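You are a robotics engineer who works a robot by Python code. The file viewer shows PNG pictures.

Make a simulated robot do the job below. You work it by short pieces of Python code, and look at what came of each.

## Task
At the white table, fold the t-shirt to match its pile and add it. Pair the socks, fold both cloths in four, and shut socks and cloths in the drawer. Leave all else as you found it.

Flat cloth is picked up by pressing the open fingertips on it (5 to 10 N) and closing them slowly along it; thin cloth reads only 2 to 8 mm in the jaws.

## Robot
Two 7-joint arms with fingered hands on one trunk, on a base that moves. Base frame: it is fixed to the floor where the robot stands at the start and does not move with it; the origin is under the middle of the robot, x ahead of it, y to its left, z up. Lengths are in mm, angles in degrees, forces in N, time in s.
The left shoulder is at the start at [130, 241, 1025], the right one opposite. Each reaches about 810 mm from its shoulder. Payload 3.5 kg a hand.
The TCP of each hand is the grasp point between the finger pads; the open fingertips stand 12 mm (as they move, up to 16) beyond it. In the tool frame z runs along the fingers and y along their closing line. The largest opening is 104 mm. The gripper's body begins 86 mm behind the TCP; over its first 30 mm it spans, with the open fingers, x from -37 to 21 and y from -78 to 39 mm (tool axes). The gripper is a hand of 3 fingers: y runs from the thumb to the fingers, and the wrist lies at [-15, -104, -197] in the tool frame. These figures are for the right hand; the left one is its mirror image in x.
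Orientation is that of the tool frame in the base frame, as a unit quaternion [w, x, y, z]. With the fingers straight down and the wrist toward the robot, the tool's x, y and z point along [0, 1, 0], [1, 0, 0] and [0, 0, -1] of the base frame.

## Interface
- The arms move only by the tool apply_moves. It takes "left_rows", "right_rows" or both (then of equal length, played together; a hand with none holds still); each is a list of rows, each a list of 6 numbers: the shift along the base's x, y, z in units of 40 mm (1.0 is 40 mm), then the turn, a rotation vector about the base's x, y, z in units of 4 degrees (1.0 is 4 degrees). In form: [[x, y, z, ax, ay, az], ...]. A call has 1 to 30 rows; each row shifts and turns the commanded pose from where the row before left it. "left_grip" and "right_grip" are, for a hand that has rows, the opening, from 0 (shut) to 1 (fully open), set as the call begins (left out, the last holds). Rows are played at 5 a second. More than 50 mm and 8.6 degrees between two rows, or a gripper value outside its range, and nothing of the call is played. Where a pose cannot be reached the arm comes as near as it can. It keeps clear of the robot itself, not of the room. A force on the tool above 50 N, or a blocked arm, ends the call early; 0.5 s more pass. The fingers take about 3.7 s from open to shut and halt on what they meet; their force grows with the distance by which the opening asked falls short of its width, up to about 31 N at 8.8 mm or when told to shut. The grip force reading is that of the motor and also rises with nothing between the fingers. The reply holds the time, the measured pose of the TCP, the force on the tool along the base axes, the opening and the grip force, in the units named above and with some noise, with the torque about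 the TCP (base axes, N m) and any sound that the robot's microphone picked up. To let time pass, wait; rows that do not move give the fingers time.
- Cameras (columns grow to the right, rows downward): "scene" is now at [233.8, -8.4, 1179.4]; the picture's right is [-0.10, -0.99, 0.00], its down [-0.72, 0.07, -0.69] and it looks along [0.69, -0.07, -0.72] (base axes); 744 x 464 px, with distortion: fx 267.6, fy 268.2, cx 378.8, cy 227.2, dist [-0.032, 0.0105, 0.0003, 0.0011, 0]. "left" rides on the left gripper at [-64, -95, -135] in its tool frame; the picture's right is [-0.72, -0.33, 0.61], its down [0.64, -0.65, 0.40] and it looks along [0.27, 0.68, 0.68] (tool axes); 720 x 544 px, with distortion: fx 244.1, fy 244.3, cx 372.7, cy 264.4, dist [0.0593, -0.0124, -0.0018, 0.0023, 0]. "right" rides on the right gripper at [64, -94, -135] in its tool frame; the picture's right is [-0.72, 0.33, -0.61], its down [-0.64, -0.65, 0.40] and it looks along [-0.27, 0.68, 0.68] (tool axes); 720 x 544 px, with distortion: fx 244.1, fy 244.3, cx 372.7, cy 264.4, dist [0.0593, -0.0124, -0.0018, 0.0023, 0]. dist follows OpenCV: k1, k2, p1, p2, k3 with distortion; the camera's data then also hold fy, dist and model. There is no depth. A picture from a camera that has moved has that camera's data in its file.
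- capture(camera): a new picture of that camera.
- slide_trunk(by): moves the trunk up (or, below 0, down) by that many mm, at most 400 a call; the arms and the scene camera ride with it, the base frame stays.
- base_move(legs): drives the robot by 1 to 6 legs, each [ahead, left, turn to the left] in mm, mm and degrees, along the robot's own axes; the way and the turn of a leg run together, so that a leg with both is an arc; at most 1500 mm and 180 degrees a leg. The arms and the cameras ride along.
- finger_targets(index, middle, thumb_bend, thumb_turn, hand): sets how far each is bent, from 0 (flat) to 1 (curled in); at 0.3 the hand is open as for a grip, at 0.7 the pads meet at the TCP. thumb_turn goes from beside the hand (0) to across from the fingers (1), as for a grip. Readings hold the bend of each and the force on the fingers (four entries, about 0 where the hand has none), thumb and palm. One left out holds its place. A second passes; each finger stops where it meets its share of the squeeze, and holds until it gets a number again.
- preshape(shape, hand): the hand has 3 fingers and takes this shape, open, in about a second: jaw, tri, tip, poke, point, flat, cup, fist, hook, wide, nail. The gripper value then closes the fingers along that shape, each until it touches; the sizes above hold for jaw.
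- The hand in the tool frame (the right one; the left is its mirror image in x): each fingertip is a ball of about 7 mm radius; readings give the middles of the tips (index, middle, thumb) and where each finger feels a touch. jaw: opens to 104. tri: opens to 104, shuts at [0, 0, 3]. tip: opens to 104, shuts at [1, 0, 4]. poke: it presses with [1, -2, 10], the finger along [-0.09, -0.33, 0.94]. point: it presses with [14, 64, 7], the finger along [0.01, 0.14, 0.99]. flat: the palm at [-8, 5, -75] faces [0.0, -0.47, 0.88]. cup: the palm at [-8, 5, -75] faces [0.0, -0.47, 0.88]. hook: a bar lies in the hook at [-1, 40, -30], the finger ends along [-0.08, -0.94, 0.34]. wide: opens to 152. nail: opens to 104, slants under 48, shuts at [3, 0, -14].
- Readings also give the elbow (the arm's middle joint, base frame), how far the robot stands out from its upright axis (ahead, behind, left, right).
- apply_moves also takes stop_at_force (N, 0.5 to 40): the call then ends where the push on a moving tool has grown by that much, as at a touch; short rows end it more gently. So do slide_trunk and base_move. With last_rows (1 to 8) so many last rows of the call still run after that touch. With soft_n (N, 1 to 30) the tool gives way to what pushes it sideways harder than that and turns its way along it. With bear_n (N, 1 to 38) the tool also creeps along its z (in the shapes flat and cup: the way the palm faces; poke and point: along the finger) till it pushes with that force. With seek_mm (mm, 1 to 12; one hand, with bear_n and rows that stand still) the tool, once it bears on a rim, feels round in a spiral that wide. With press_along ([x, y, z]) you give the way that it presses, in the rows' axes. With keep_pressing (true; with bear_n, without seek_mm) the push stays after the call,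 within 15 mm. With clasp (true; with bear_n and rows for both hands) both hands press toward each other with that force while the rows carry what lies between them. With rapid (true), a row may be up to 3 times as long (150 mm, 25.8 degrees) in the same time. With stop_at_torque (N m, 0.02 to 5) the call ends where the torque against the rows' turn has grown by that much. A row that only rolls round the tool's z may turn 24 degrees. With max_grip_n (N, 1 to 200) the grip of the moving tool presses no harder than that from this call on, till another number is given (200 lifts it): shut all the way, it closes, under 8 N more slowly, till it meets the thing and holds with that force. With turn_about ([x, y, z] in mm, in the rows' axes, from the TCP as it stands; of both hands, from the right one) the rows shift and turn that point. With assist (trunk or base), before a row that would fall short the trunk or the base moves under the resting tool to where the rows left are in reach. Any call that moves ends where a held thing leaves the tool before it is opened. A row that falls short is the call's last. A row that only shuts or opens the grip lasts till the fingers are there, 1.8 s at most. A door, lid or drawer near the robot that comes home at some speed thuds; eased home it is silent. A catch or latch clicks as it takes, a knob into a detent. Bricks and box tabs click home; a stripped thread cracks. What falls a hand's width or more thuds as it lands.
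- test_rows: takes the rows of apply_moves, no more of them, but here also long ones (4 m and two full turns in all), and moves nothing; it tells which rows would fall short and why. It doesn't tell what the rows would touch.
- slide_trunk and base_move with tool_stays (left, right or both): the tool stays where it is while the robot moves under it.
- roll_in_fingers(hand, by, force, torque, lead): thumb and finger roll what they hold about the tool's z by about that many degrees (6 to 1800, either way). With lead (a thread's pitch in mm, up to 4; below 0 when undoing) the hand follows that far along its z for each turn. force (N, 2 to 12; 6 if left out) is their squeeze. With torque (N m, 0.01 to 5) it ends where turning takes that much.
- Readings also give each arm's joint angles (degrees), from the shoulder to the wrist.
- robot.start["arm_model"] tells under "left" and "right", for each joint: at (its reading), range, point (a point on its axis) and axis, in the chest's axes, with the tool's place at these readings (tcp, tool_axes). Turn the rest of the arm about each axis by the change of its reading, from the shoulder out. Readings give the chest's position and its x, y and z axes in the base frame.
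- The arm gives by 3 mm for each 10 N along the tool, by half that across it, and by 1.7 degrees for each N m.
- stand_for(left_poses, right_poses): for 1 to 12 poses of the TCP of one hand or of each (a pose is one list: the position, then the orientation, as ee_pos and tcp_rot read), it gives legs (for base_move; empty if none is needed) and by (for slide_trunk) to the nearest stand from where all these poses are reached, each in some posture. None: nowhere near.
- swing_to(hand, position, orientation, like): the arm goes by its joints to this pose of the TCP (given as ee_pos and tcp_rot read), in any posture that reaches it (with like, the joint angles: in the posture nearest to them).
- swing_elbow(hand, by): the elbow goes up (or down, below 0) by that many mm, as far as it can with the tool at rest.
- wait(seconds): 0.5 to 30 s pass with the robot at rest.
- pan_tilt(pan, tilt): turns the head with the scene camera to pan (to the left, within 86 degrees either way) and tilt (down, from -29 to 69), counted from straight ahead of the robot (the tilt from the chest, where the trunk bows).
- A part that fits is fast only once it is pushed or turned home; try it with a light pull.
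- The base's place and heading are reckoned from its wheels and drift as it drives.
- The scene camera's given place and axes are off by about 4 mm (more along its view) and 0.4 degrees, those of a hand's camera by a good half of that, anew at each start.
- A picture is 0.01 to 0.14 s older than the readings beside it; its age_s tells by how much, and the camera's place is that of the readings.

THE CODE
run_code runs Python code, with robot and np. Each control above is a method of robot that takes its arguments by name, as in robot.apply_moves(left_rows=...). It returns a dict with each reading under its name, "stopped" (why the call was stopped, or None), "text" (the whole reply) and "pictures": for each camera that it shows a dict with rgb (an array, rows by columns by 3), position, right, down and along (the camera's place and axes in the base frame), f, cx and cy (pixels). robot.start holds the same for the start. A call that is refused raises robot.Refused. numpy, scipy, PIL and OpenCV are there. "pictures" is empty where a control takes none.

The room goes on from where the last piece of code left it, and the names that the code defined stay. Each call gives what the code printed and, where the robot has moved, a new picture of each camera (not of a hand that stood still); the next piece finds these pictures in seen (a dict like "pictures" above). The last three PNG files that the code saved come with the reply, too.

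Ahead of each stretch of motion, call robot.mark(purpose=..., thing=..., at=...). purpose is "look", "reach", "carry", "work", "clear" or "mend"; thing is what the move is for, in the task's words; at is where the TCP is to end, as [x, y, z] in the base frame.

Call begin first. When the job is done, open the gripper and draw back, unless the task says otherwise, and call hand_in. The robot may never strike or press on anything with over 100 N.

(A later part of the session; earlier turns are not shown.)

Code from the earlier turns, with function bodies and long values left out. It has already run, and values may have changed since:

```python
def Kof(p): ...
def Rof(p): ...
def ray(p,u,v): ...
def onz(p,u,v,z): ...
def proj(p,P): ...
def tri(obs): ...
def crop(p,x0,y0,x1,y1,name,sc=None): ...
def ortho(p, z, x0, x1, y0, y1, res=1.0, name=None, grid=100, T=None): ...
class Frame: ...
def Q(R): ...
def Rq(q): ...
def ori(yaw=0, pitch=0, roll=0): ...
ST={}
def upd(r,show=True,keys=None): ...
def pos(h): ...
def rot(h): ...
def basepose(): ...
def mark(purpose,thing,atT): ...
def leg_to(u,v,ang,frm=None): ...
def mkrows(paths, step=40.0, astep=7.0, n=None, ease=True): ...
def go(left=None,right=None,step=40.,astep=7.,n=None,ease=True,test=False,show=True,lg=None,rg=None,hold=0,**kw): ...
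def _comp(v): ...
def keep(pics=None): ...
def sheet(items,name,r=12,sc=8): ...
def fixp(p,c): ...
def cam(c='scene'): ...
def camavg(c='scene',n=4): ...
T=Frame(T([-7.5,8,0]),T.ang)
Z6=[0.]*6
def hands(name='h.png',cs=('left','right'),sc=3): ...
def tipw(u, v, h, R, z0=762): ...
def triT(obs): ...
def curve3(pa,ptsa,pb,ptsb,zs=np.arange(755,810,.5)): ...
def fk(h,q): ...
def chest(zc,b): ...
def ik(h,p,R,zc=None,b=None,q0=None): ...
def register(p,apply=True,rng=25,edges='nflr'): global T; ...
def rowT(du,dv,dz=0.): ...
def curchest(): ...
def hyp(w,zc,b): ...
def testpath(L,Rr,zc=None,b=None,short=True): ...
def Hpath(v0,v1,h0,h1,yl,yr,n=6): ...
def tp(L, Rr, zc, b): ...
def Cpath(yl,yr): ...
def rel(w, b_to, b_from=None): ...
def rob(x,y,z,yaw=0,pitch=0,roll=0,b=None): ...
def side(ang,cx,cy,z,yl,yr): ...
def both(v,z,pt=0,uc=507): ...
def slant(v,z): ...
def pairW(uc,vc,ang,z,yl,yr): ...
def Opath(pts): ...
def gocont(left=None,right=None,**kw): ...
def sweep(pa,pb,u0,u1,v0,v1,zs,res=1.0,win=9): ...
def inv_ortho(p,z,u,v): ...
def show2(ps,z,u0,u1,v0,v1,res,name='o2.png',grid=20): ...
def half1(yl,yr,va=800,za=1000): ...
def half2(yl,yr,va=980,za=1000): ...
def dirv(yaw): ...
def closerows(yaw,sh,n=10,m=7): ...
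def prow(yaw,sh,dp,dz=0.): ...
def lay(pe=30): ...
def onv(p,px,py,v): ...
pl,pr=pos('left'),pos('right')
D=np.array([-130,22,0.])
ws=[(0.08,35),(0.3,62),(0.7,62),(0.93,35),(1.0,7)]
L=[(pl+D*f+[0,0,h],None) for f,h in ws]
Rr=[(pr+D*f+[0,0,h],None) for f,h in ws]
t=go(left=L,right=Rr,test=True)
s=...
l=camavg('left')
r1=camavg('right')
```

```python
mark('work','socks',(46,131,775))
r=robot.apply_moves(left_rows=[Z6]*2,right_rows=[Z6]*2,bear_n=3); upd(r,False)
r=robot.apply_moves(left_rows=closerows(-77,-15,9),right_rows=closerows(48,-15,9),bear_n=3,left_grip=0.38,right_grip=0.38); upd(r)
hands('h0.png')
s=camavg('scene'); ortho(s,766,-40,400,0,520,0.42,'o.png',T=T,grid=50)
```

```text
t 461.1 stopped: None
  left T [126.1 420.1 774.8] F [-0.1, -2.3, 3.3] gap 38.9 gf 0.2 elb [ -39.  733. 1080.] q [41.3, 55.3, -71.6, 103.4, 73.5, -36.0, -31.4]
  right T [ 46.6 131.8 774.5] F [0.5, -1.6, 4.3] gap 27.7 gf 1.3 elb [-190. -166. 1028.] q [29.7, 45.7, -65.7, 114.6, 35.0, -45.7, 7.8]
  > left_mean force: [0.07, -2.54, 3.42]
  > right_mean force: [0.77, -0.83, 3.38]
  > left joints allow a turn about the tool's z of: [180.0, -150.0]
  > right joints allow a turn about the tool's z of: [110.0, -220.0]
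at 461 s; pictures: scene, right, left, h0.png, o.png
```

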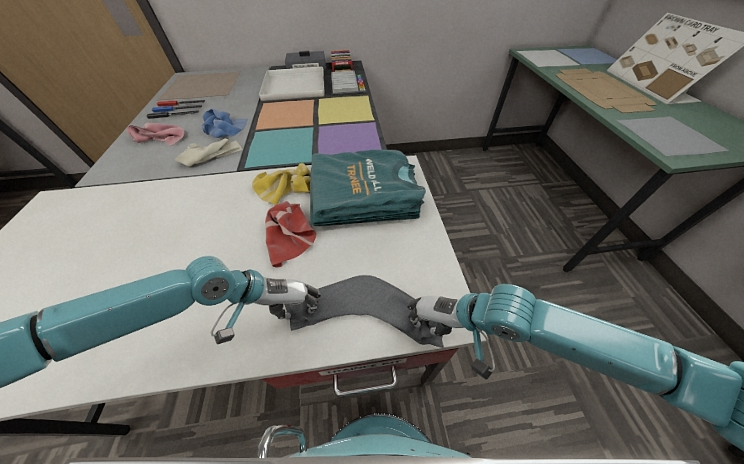

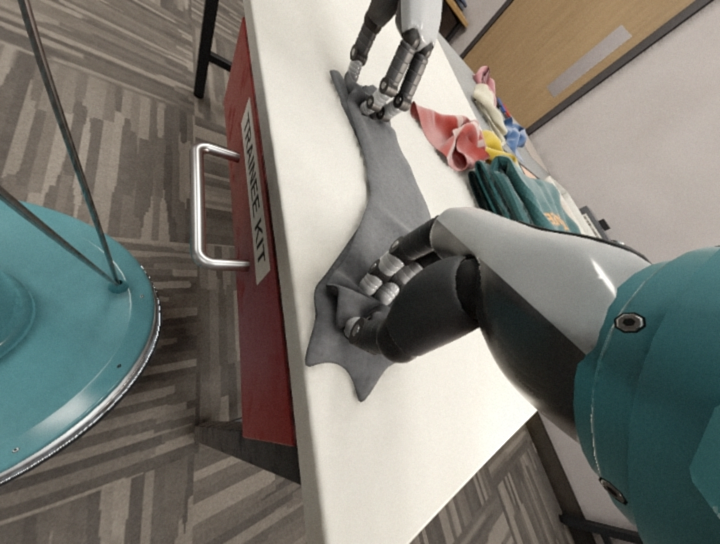

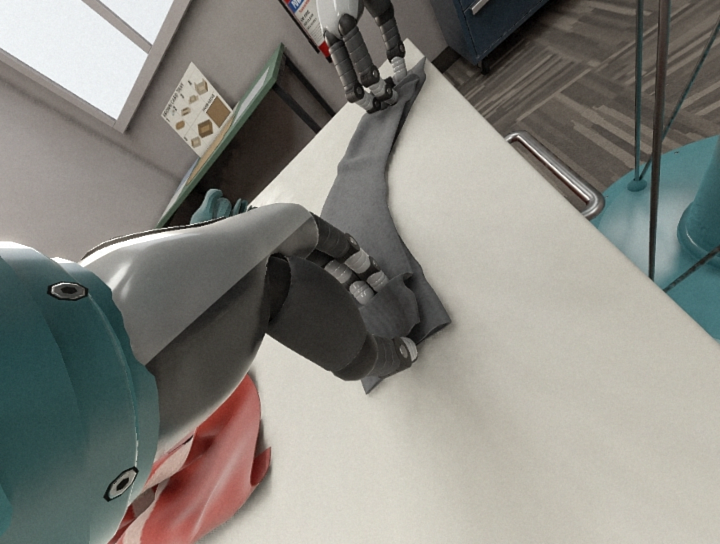

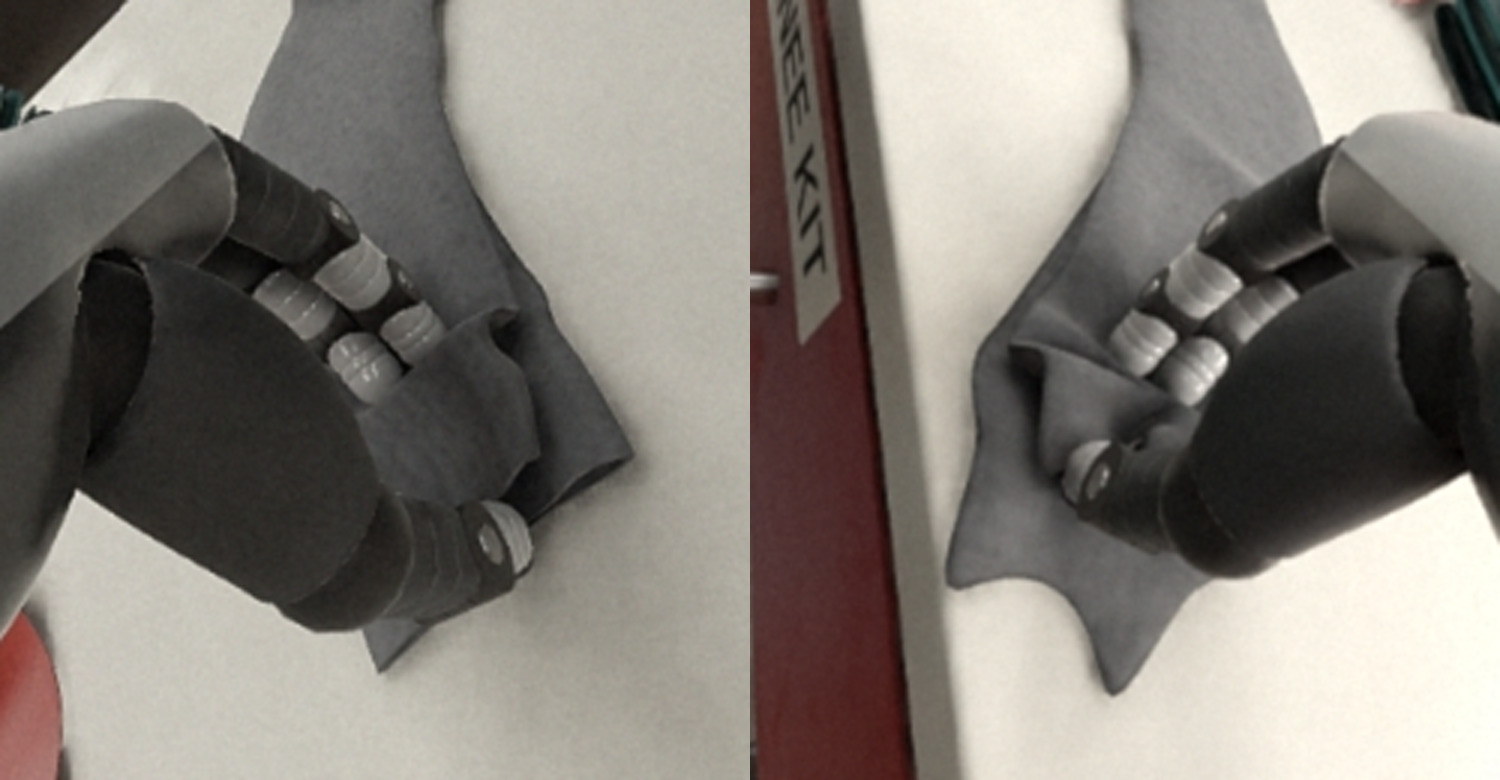

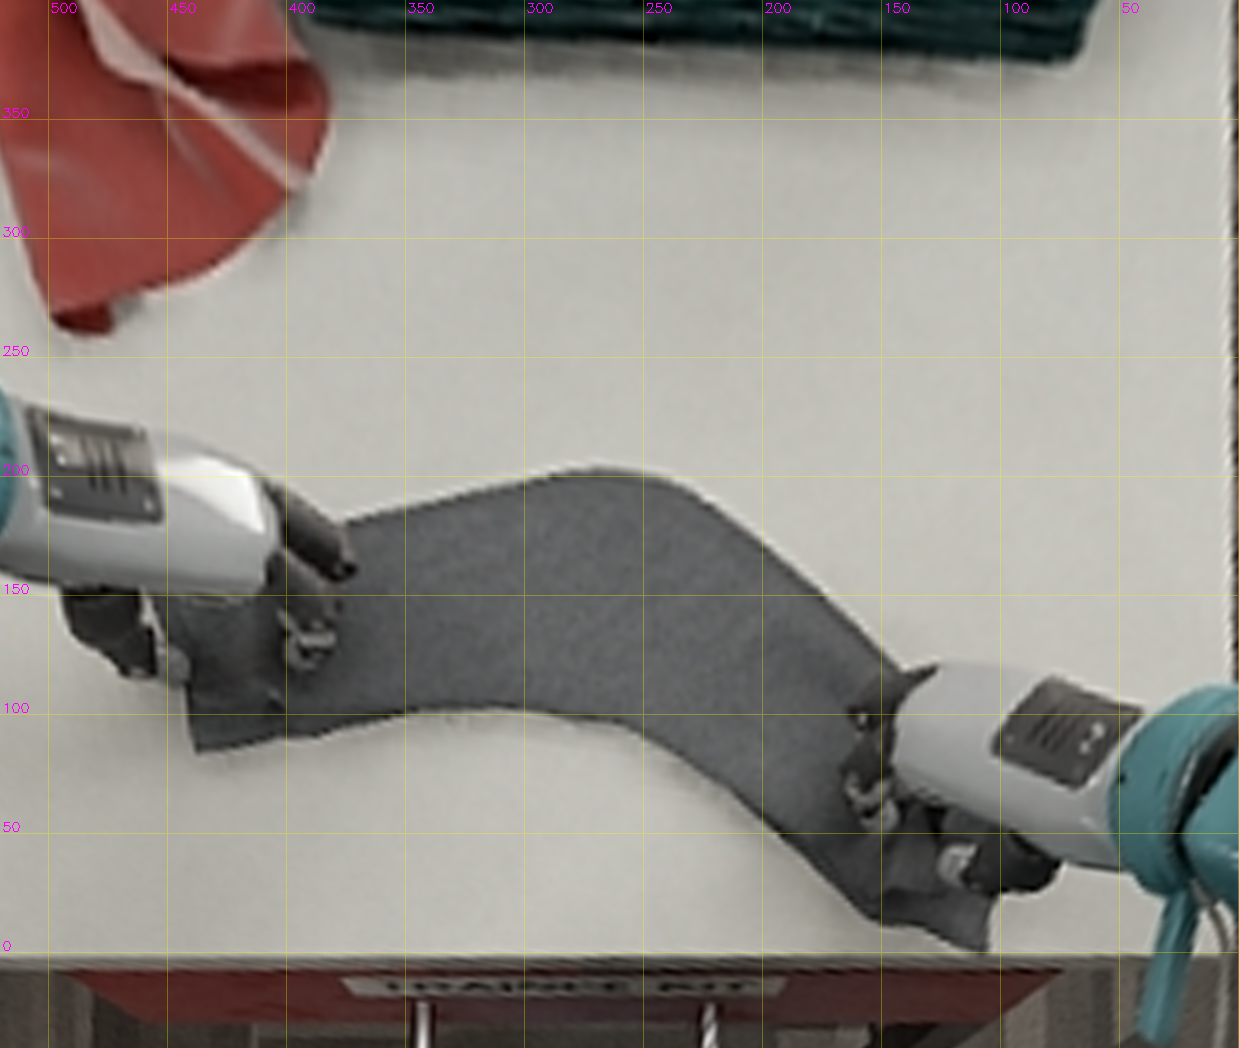

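```python
pl=pos('left'); dl=np.r_[dirv(-77),0]
r=go(left=[(pl-dl*10+[0,0,4],None),(pl-dl*62+[0,0,4],None)],right=[(pos('right')+[0,0,6],None),((46,131,780),None)],n=6,rg=0.4,show=False)
mark('reach','socks',(46,131,775))
r=robot.apply_moves(right_rows=[Z6]*4,bear_n=7); upd(r)
hands('h0.png')
r=robot.apply_moves(right_rows=closerows(48,15),bear_n=7,right_grip=0,max_grip_n=16); upd(r)
print(ST['right_fingertips']); hands()
```

```text
t 464.0 stopped: None
  left T [111.8 481.3 777.3] F [0.0, -1.8, 0.4] gap 40.7 gf 0.2 elb [ -65.  766. 1109.] q [37.9, 65.0, -70.5, 105.3, 84.8, -32.6, -44.0]
  right T [ 46.5 131.5 774.9] F [0.7, -0.6, 7.2] gap 41.8 gf 0.1 elb [-191. -166. 1028.] q [29.5, 45.8, -65.6, 114.8, 34.8, -45.3, 7.8]
  > left_mean force: [-0.33, -2.15, 0.52]
  > right_mean force: [0.76, -0.71, 4.77]
  > right joints allow a turn about the tool's z of: [110.0, -220.0]
t 466.7 stopped: None
  left T [111.6 481.4 777.2] F [-0.7, -2.3, 0.0] gap 40.7 gf 0.1 elb [ -65.  766. 1109.] q [37.9, 65.0, -70.6, 105.3, 84.8, -32.6, -44.0]
  right T [ 56.7 142.8 775.4] F [-0.3, 0.5, 6.5] gap 0.0 gf 15.7 elb [-181. -156. 1022.] q [30.9, 43.0, -65.8, 113.0, 35.0, -47.0, 7.8]
  > left_mean force: [-0.56, -2.17, 0.66]
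  > right_mean force: [1.3, 1.5, 7.43]
  > right joints allow a turn about the tool's z of: [110.0, -210.0]
[[5.7, 2.5, 4.1], [-11.1, 2.2, 4.9], [0.1, -8.7, 4.3]]
at 467 s; pictures: scene, right, left, h0.png, h.png
```

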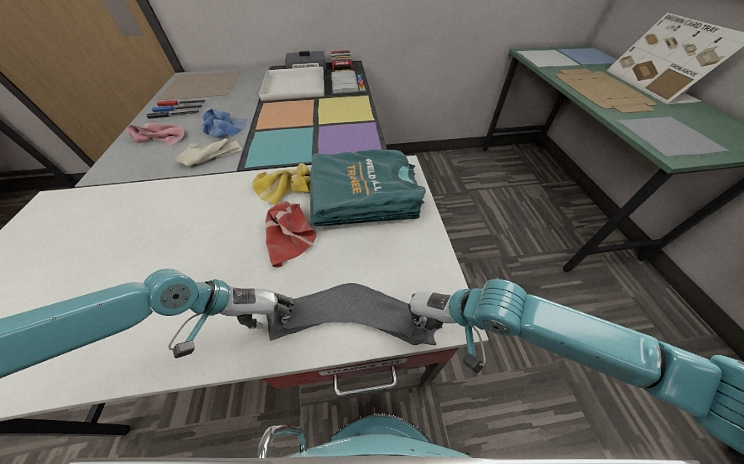

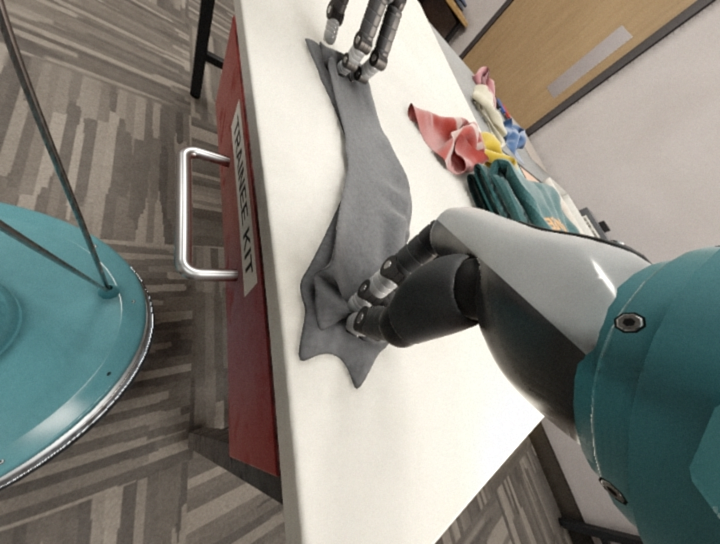

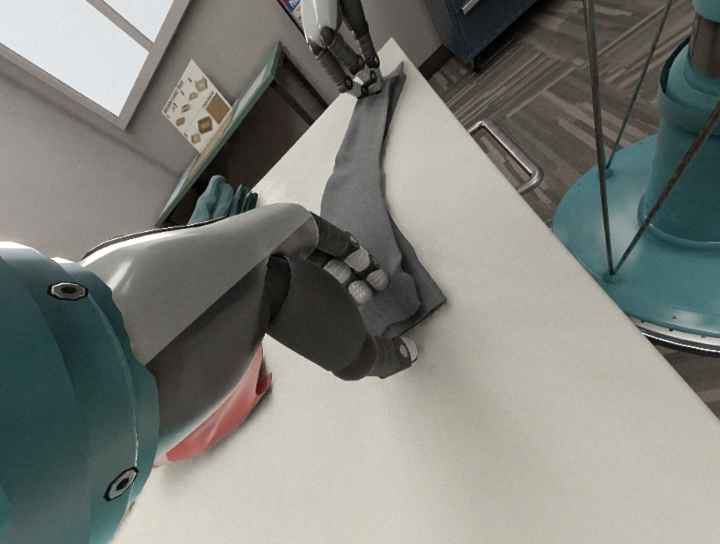

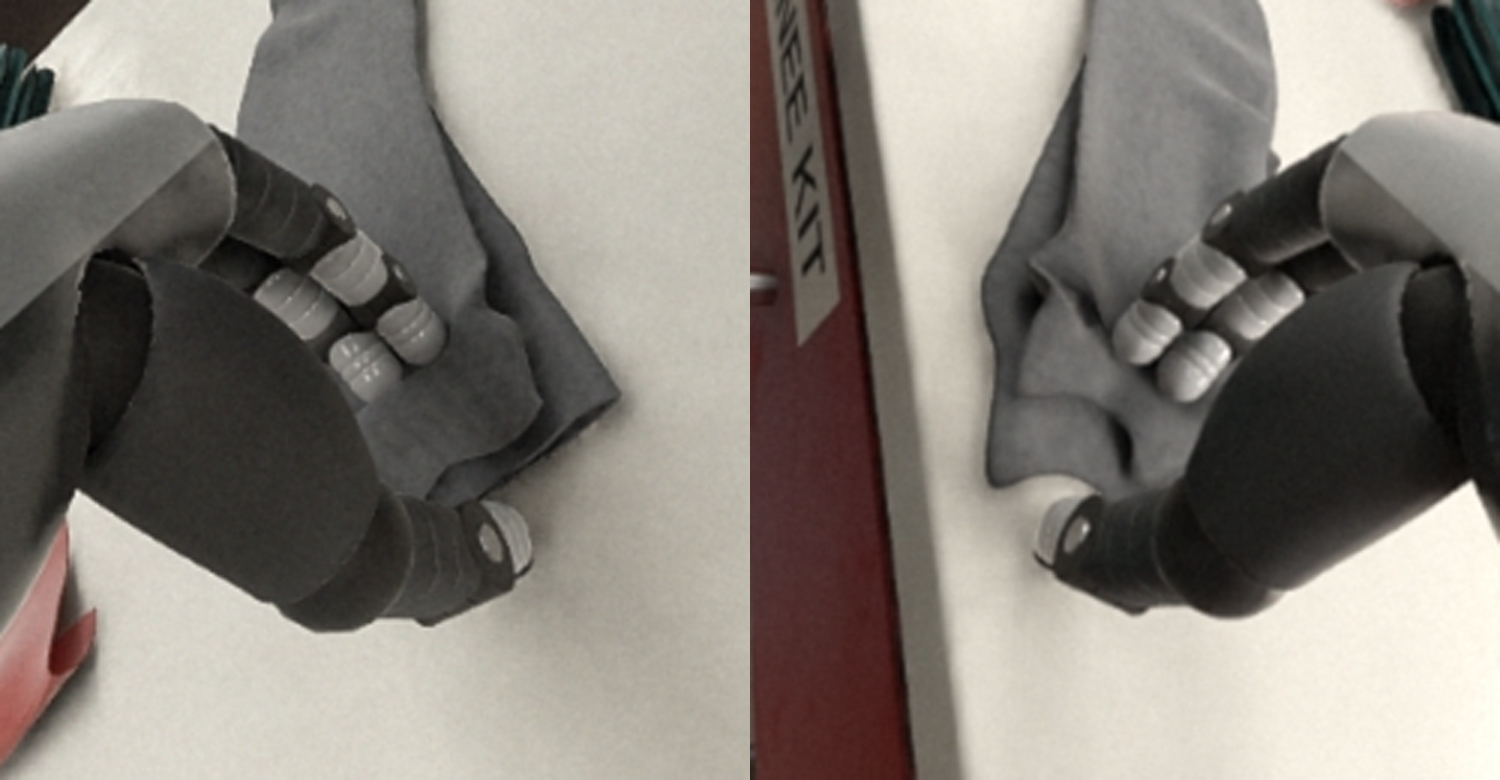

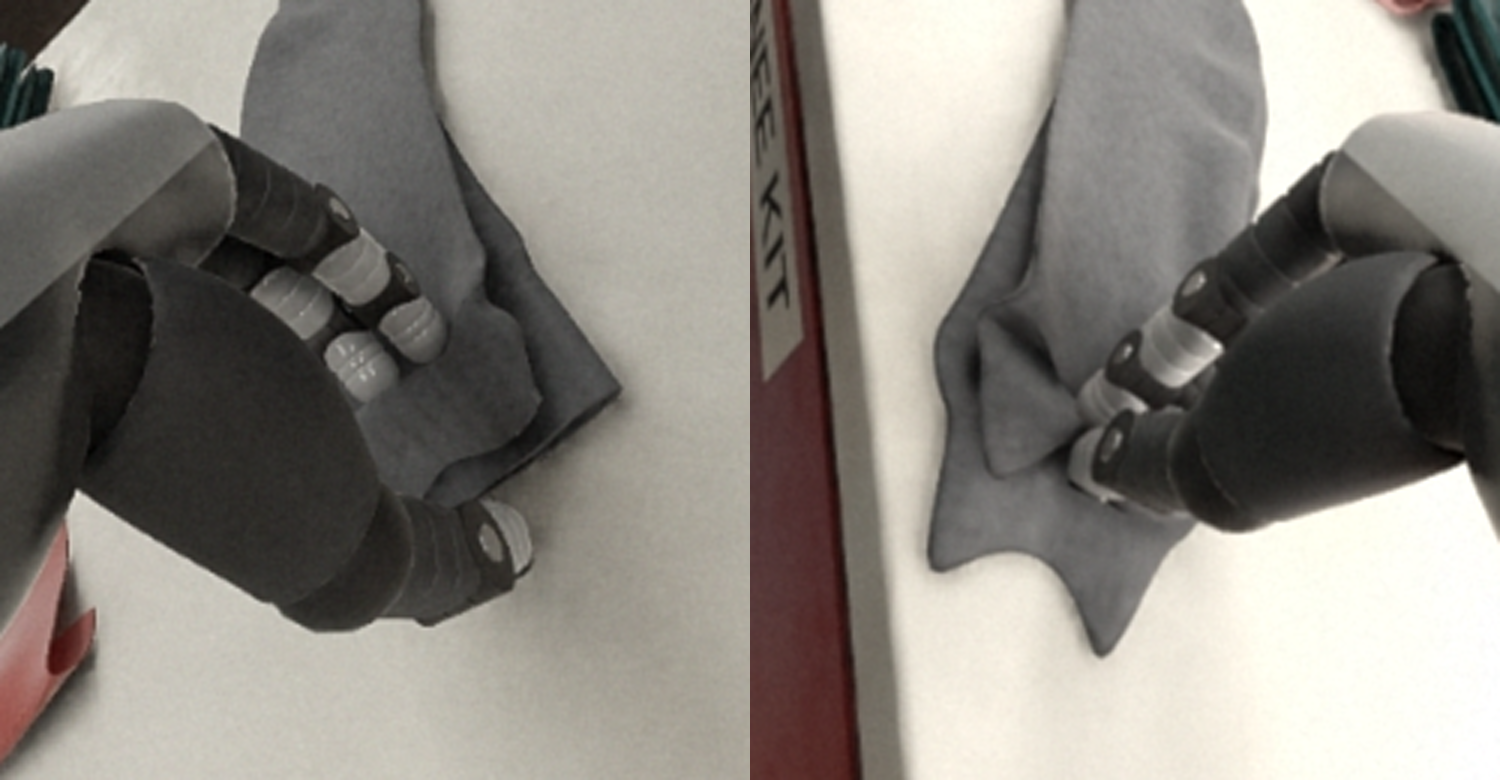

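```python
s=camavg('scene'); r1=camavg('right'); ortho(s,766,-40,300,40,560,0.42,'o.png',T=T,grid=50)
ortho(r1,764,-20,200,60,320,0.3,'o2.png',T=T,grid=20)
```

```text
at 467 s; pictures: o.png, o2.png
```

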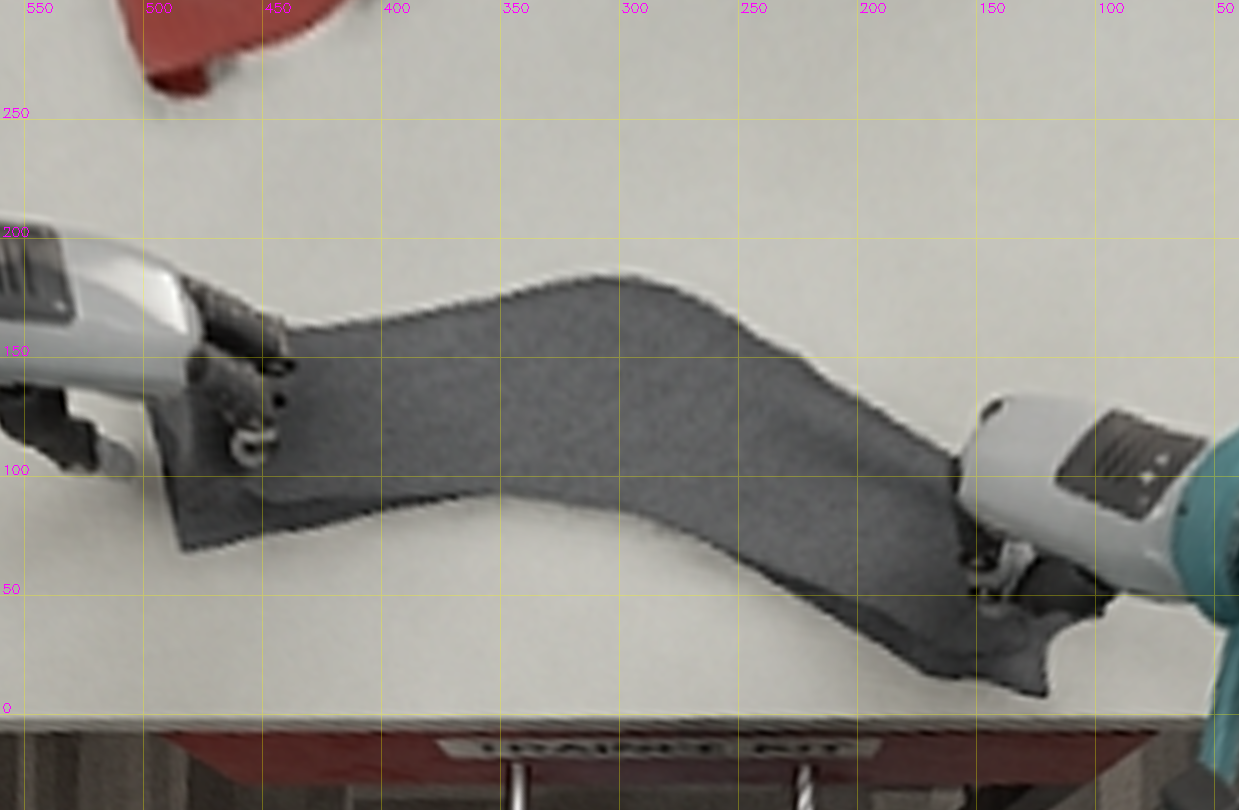

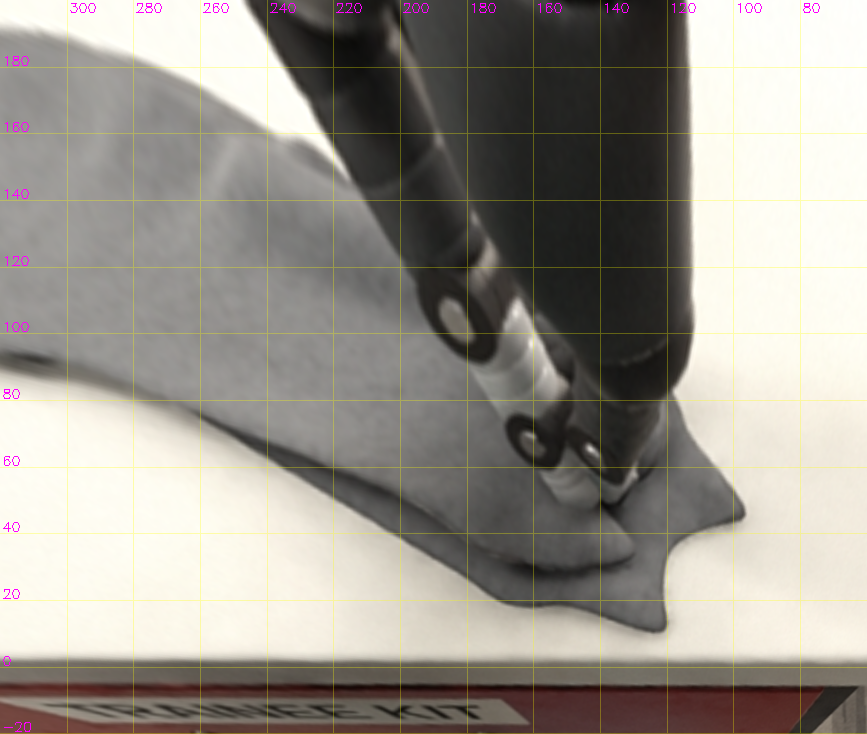

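```python
mark('mend','socks',(64,153,775))
r=go(right=[((49,133,780),ori(55))],n=2,show=False)
r=gocont(right=[((62,154,781),ori(60))],n=6,ease=False,rg=0.42,show=False)
r=robot.apply_moves(right_rows=[Z6]*4,bear_n=7); upd(r)
hands('h0.png',cs=('right',))
r=robot.apply_moves(right_rows=closerows(60,14),bear_n=7,right_grip=0,max_grip_n=16); upd(r)
print(ST['right_fingertips']); hands()
```

```text
t 471.0 stopped: None
  left T [111.7 481.4 777.2] F [-1.1, -1.7, -0.7] gap 41.4 gf 0.1 elb [ -65.  766. 1109.] q [37.9, 65.0, -70.6, 105.3, 84.7, -32.6, -44.0]
  right T [ 62.7 154.8 774.5] F [1.3, -2.6, 6.5] gap 43.9 gf 0.0 elb [-153. -153. 1031.] q [38.1, 41.4, -70.9, 108.1, 48.6, -44.9, -8.2]
  > left_mean force: [-1.1, -1.55, 0.4]
  > right_mean force: [1.14, -1.83, 3.6]
  > right joints allow a turn about the tool's z of: [120.0, -190.0]
t 473.5 stopped: None
  left T [111.8 481.6 777.4] F [-0.7, -0.8, 0.4] gap 39.2 gf 0.1 elb [ -65.  766. 1109.] q [38.0, 65.0, -70.5, 105.3, 84.7, -32.6, -43.9]
  right T [ 69.6 168.5 774.7] F [1.7, -1.1, 8.6] gap 0.0 gf 11.6 elb [-145. -142. 1026.] q [38.8, 38.6, -71.0, 106.5, 47.7, -46.3, -7.3]
  > left_mean force: [-0.78, -1.23, 0.06]
  > right_mean force: [1.18, 0.1, 7.36]
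  > right joints allow a turn about the tool's z of: [110.0, -190.0]
[[5.0, 1.6, 3.8], [-11.5, 1.7, 3.9], [-0.1, -7.5, 5.4]]
at 474 s; pictures: scene, right, h0.png, h.png
```

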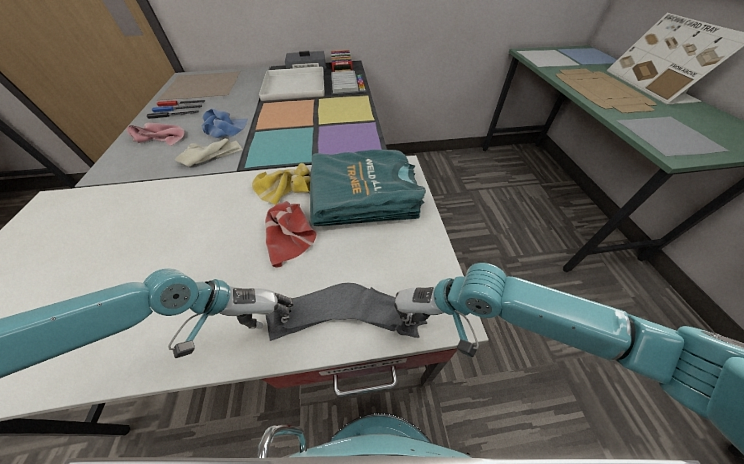

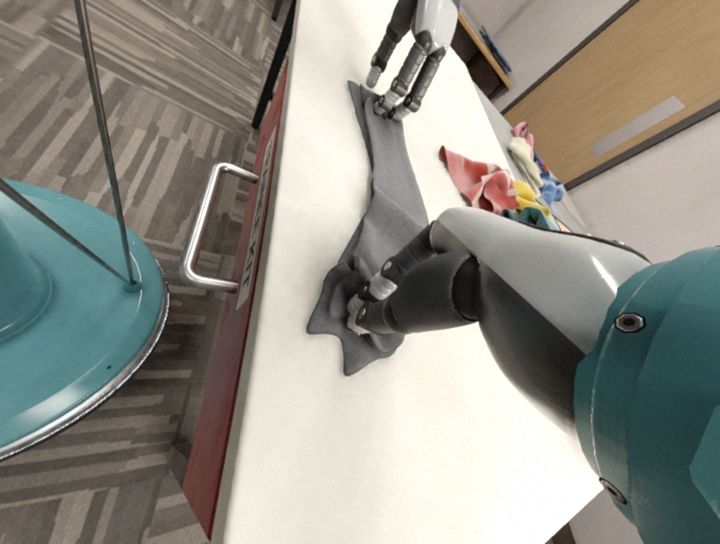

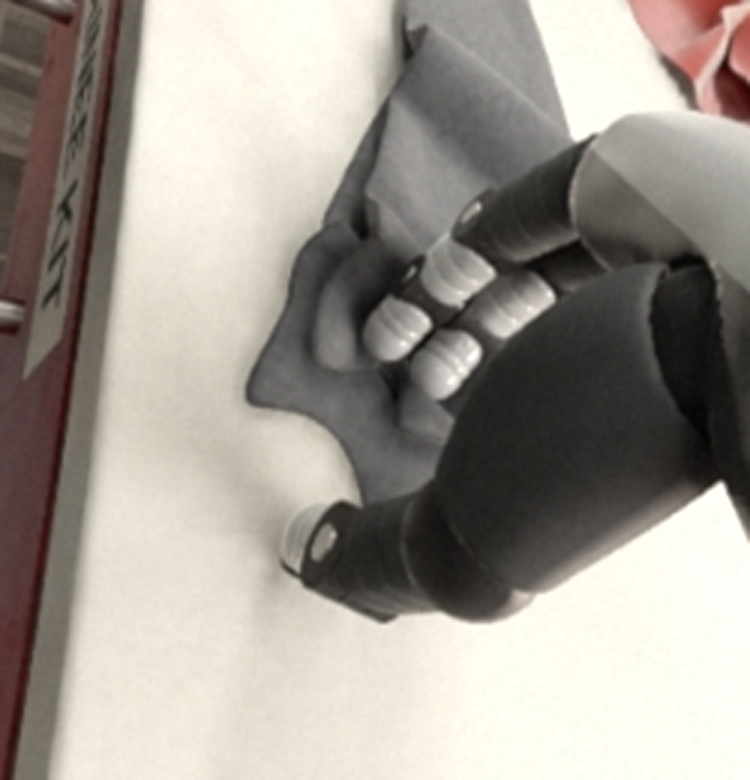

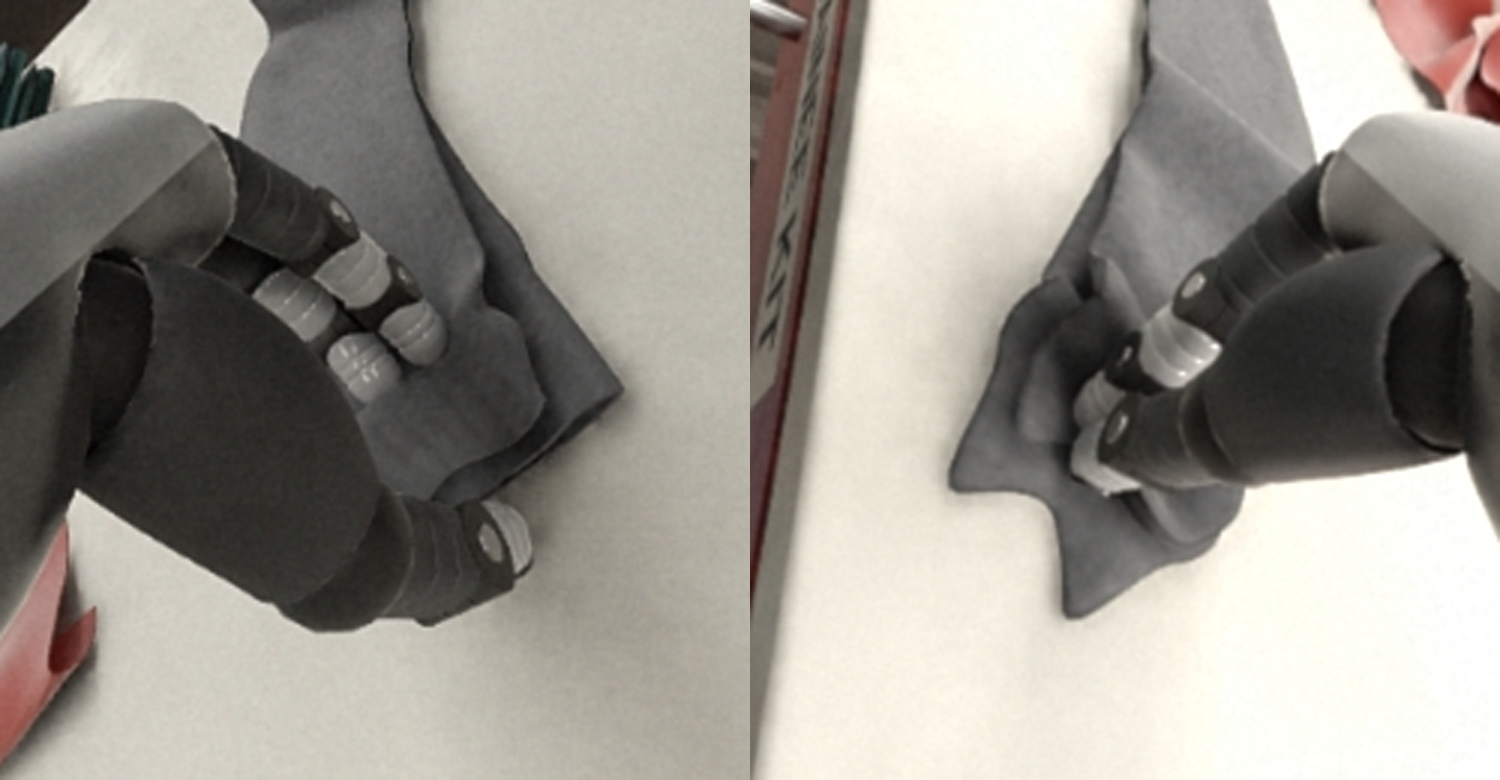

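```python
mark('mend','socks',(72,175,815))
r=go(right=[((72,172,812),ori(60))],n=3)
print(ST['right_fingertips'])
s=camavg('scene'); r1=camavg('right'); ortho(s,766,-40,300,40,560,0.42,'o.png',T=T,grid=50)
ortho(r1,766,-20,220,80,380,0.3,'o2.png',T=T,grid=20)
```

```text
t 474.8 stopped: None
  left T [111.9 481.5 777.2] F [-0.7, -1.2, 0.0] gap 40.3 gf 0.0 elb [ -65.  766. 1109.] q [38.0, 65.0, -70.5, 105.3, 84.7, -32.6, -43.9]
  right T [ 70.3 168.5 807.6] F [0.8, -2.1, -1.7] gap 0.0 gf 15.9 elb [-137. -148. 1035.] q [41.3, 39.7, -69.5, 111.7, 49.1, -51.8, -4.4]
  > right joints allow a turn about the tool's z of: [120.0, -190.0]
[[5.7, 1.1, 3.2], [-10.8, -2.6, 2.6], [-2.3, -3.9, 4.3]]
at 475 s; pictures: scene, right, o.png, o2.png
```

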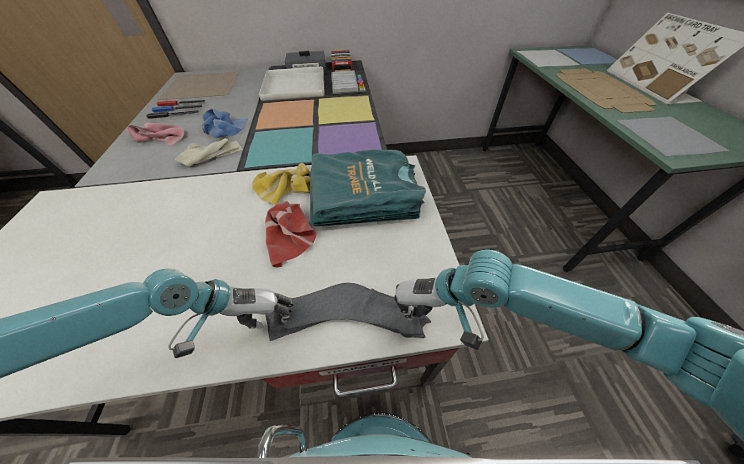

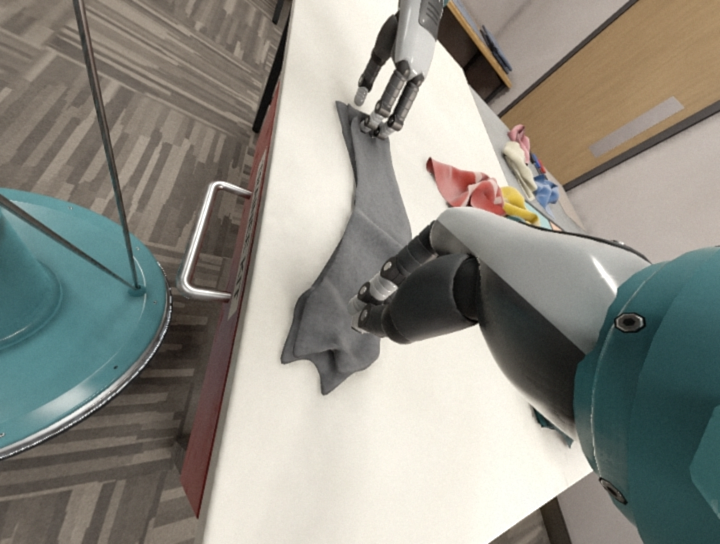

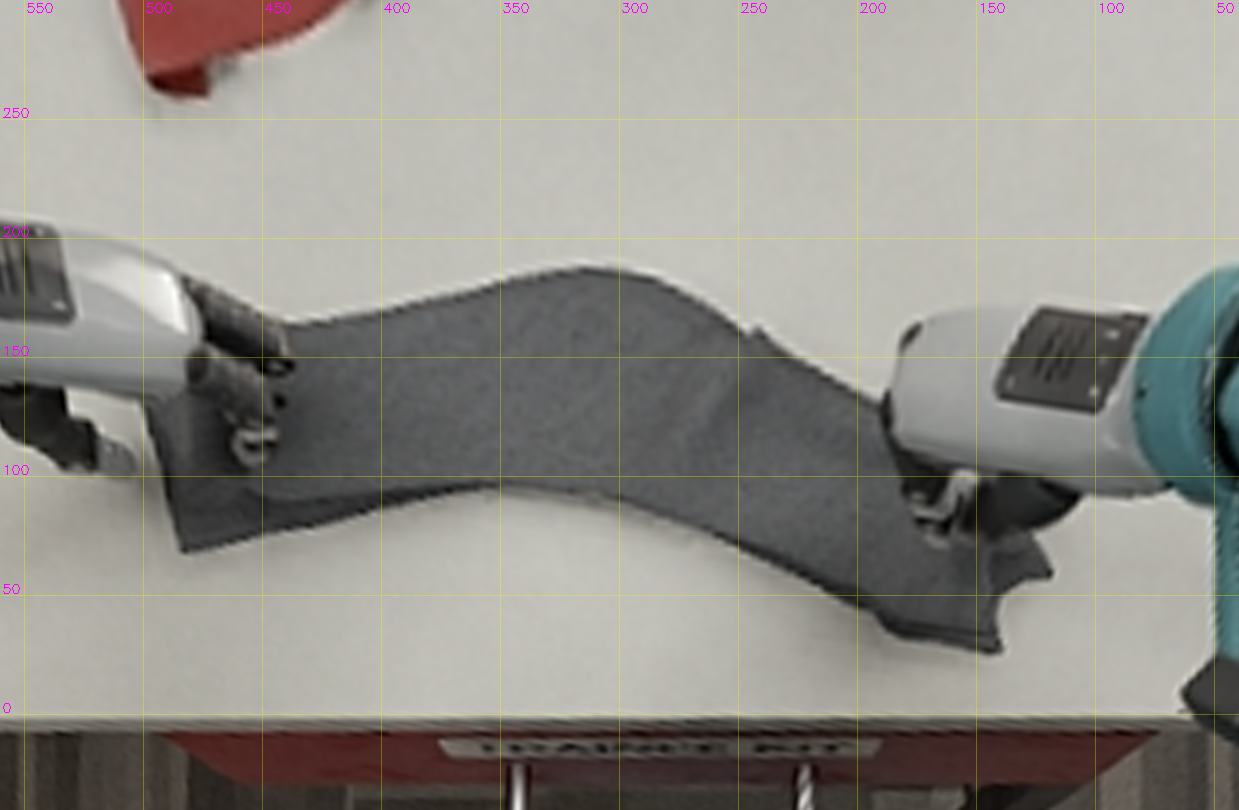

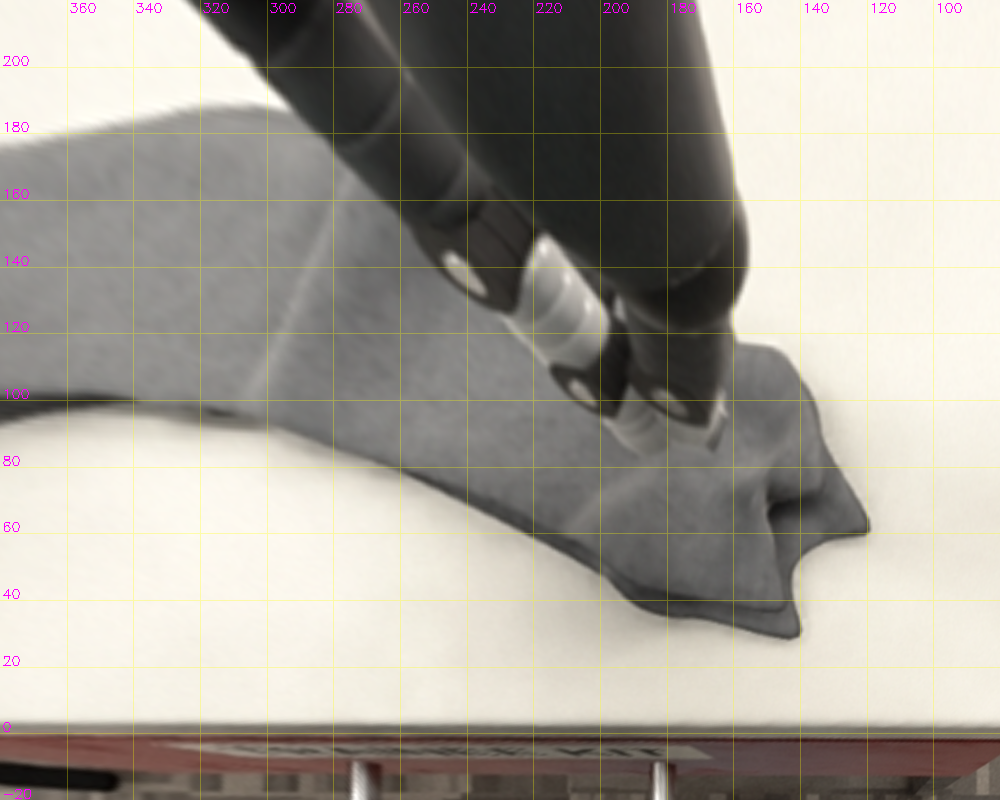

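```python
mark('reach','socks',(83,186,775))
r=go(right=[((83,186,806),ori(63))],n=7,ease=False,rg=0.44,show=False)
r=go(right=[((83,186,780),None)],n=2,show=False)
r=robot.apply_moves(right_rows=[Z6]*4,bear_n=7); upd(r)
hands('h0.png',cs=('right',))
r=robot.apply_moves(right_rows=closerows(63,12),bear_n=7,right_grip=0,max_grip_n=16); upd(r)
print(ST['right_fingertips']); hands()
```

```text
t 479.3 stopped: None
  left T [111.7 481.4 777.3] F [-0.4, -1.5, 0.4] gap 39.2 gf 0.0 elb [ -65.  766. 1109.] q [37.9, 64.9, -70.6, 105.3, 84.7, -32.6, -44.0]
  right T [ 83.9 186.9 774.7] F [0.2, -3.5, 10.0] gap 46.1 gf 0.0 elb [-126. -125. 1022.] q [41.2, 34.2, -71.6, 102.1, 51.0, -47.3, -11.5]
  > left_mean force: [-0.59, -1.5, 0.25]
  > right_mean force: [0.54, -2.53, 4.03]
  > right joints allow a turn about the tool's z of: [110.0, -180.0]
t 481.9 stopped: None
  left T [111.7 481.5 777.4] F [-0.5, -1.9, -0.2] gap 39.6 gf 0.1 elb [ -65.  766. 1109.] q [37.9, 65.0, -70.6, 105.3, 84.7, -32.6, -43.9]
  right T [ 88.8 198.1 775.3] F [-1.0, -1.8, 6.3] gap 0.0 gf 16.1 elb [-120. -115. 1019.] q [41.7, 32.1, -71.7, 100.8, 50.2, -48.1, -10.7]
  > left_mean force: [-0.58, -1.71, -0.03]
  > right_mean force: [0.51, -1.93, 7.5]
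  > right joints allow a turn about the tool's z of: [110.0, -170.0]
[[2.0, 0.8, 4.0], [-10.6, 3.1, 3.6], [-2.2, -13.8, 3.6]]
at 482 s; pictures: scene, right, h0.png, h.png
```

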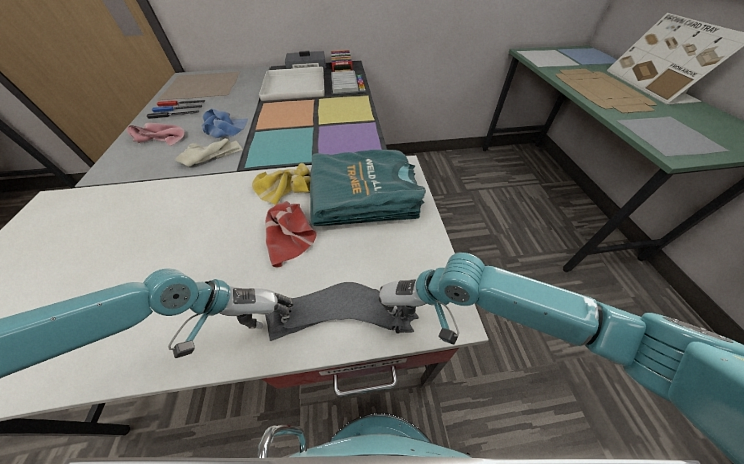

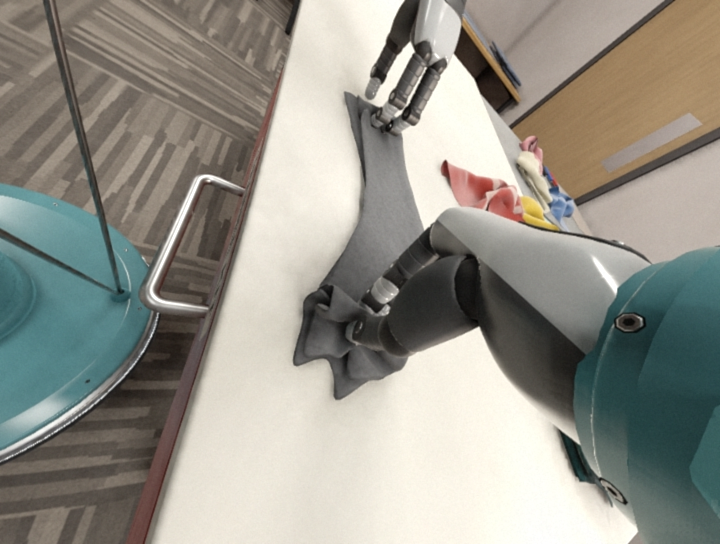

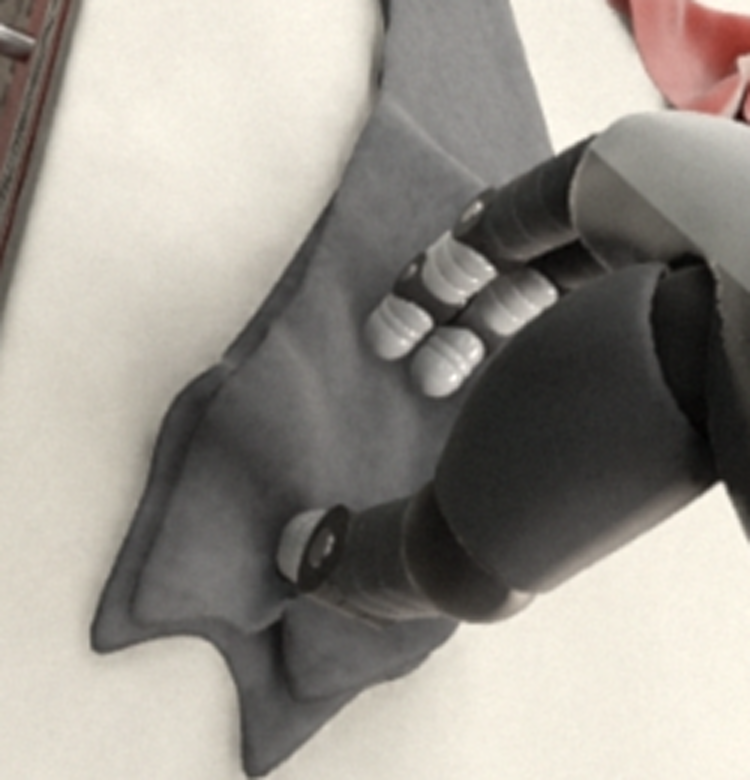

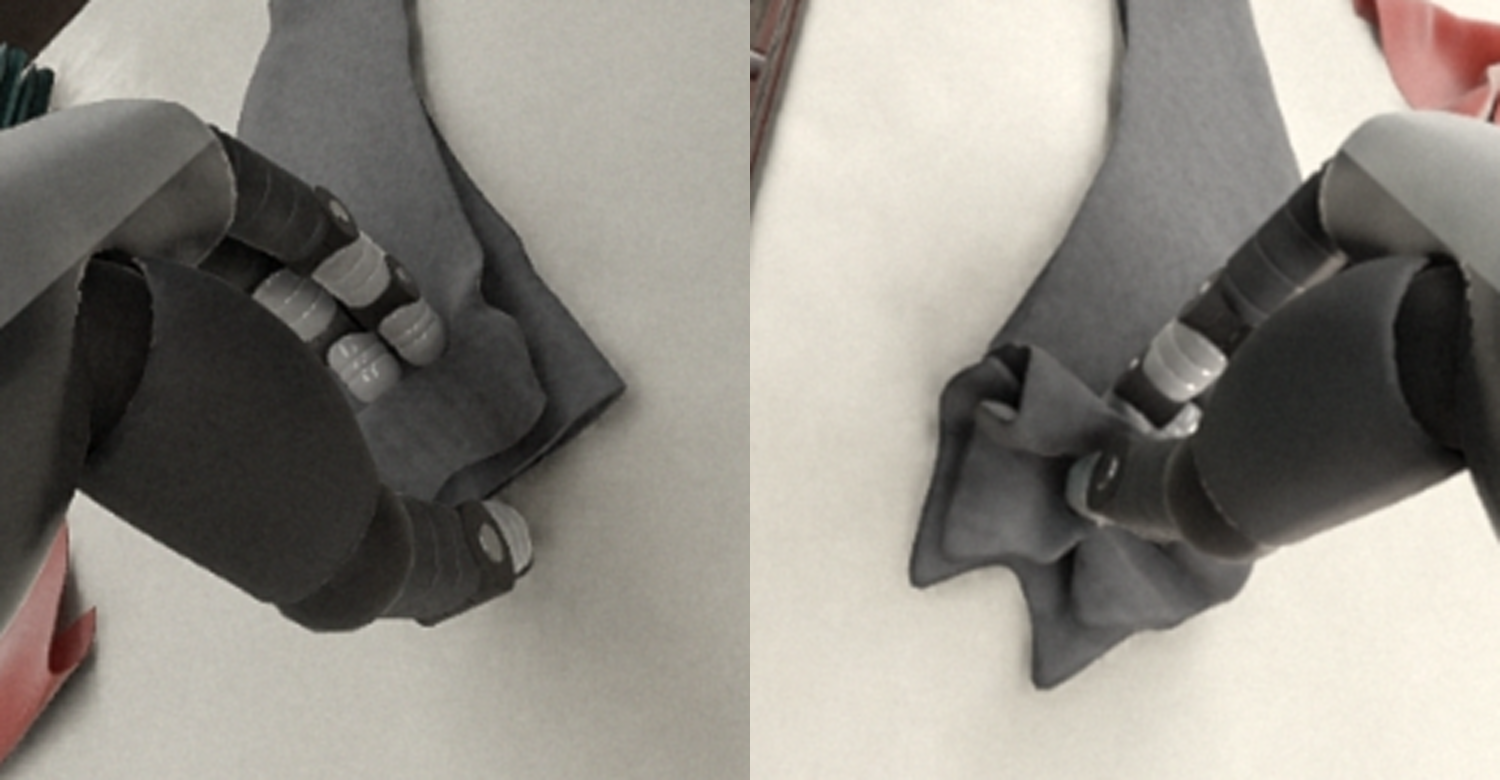

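```python
L=[((112,483,815),ori(-75)),((150,560,880),ori(-55)),((190,620,900),ori(-40)),((205,640,900),ori(-32))]
Rr=[((108,245,832),ori(70,-3)),((134,318,882),ori(82,-12)),((128,385,832),ori(92,-20)),((120,440,788),ori(96,-26))]
t=go(left=L,right=Rr,test=True)
if 'every row is in reach' in t['text']:
    mark('work','socks',Rr[-1][0])
    r=go(left=L,right=Rr,step=22,astep=6)
    s=camavg('scene'); r1=camavg('right'); ortho(s,770,-40,300,140,660,0.42,'o.png',T=T,grid=50); hands(cs=('right',))
```

```text
TEST 11 right hand would fall short: row 10, 11 (row 10: joint 2 at its end (1 is at the shoulder); short by 30.0 mm and 3.0 degrees; no clear posture reaches the last pose from here; it does with the base 71.0 mm ahead and 71.0 to the left; it does with the tool turned by [27.0, -9.0, 9.0] degrees about the base axes; with assist the robot looks for a place from which the rows are in reach)
left fingertips at the last pose, as now bent (base frame): [[667.0, 166.0, 896.0], [671.0, 183.0, 896.0], [615.0, 186.0, 897.0]]
right fingertips at the last pose, as now bent (base frame): [[618.0, -40.0, 782.0], [630.0, -33.0, 780.0], [627.0, -52.0, 788.0]]
at 485 s; pictures: scene
```

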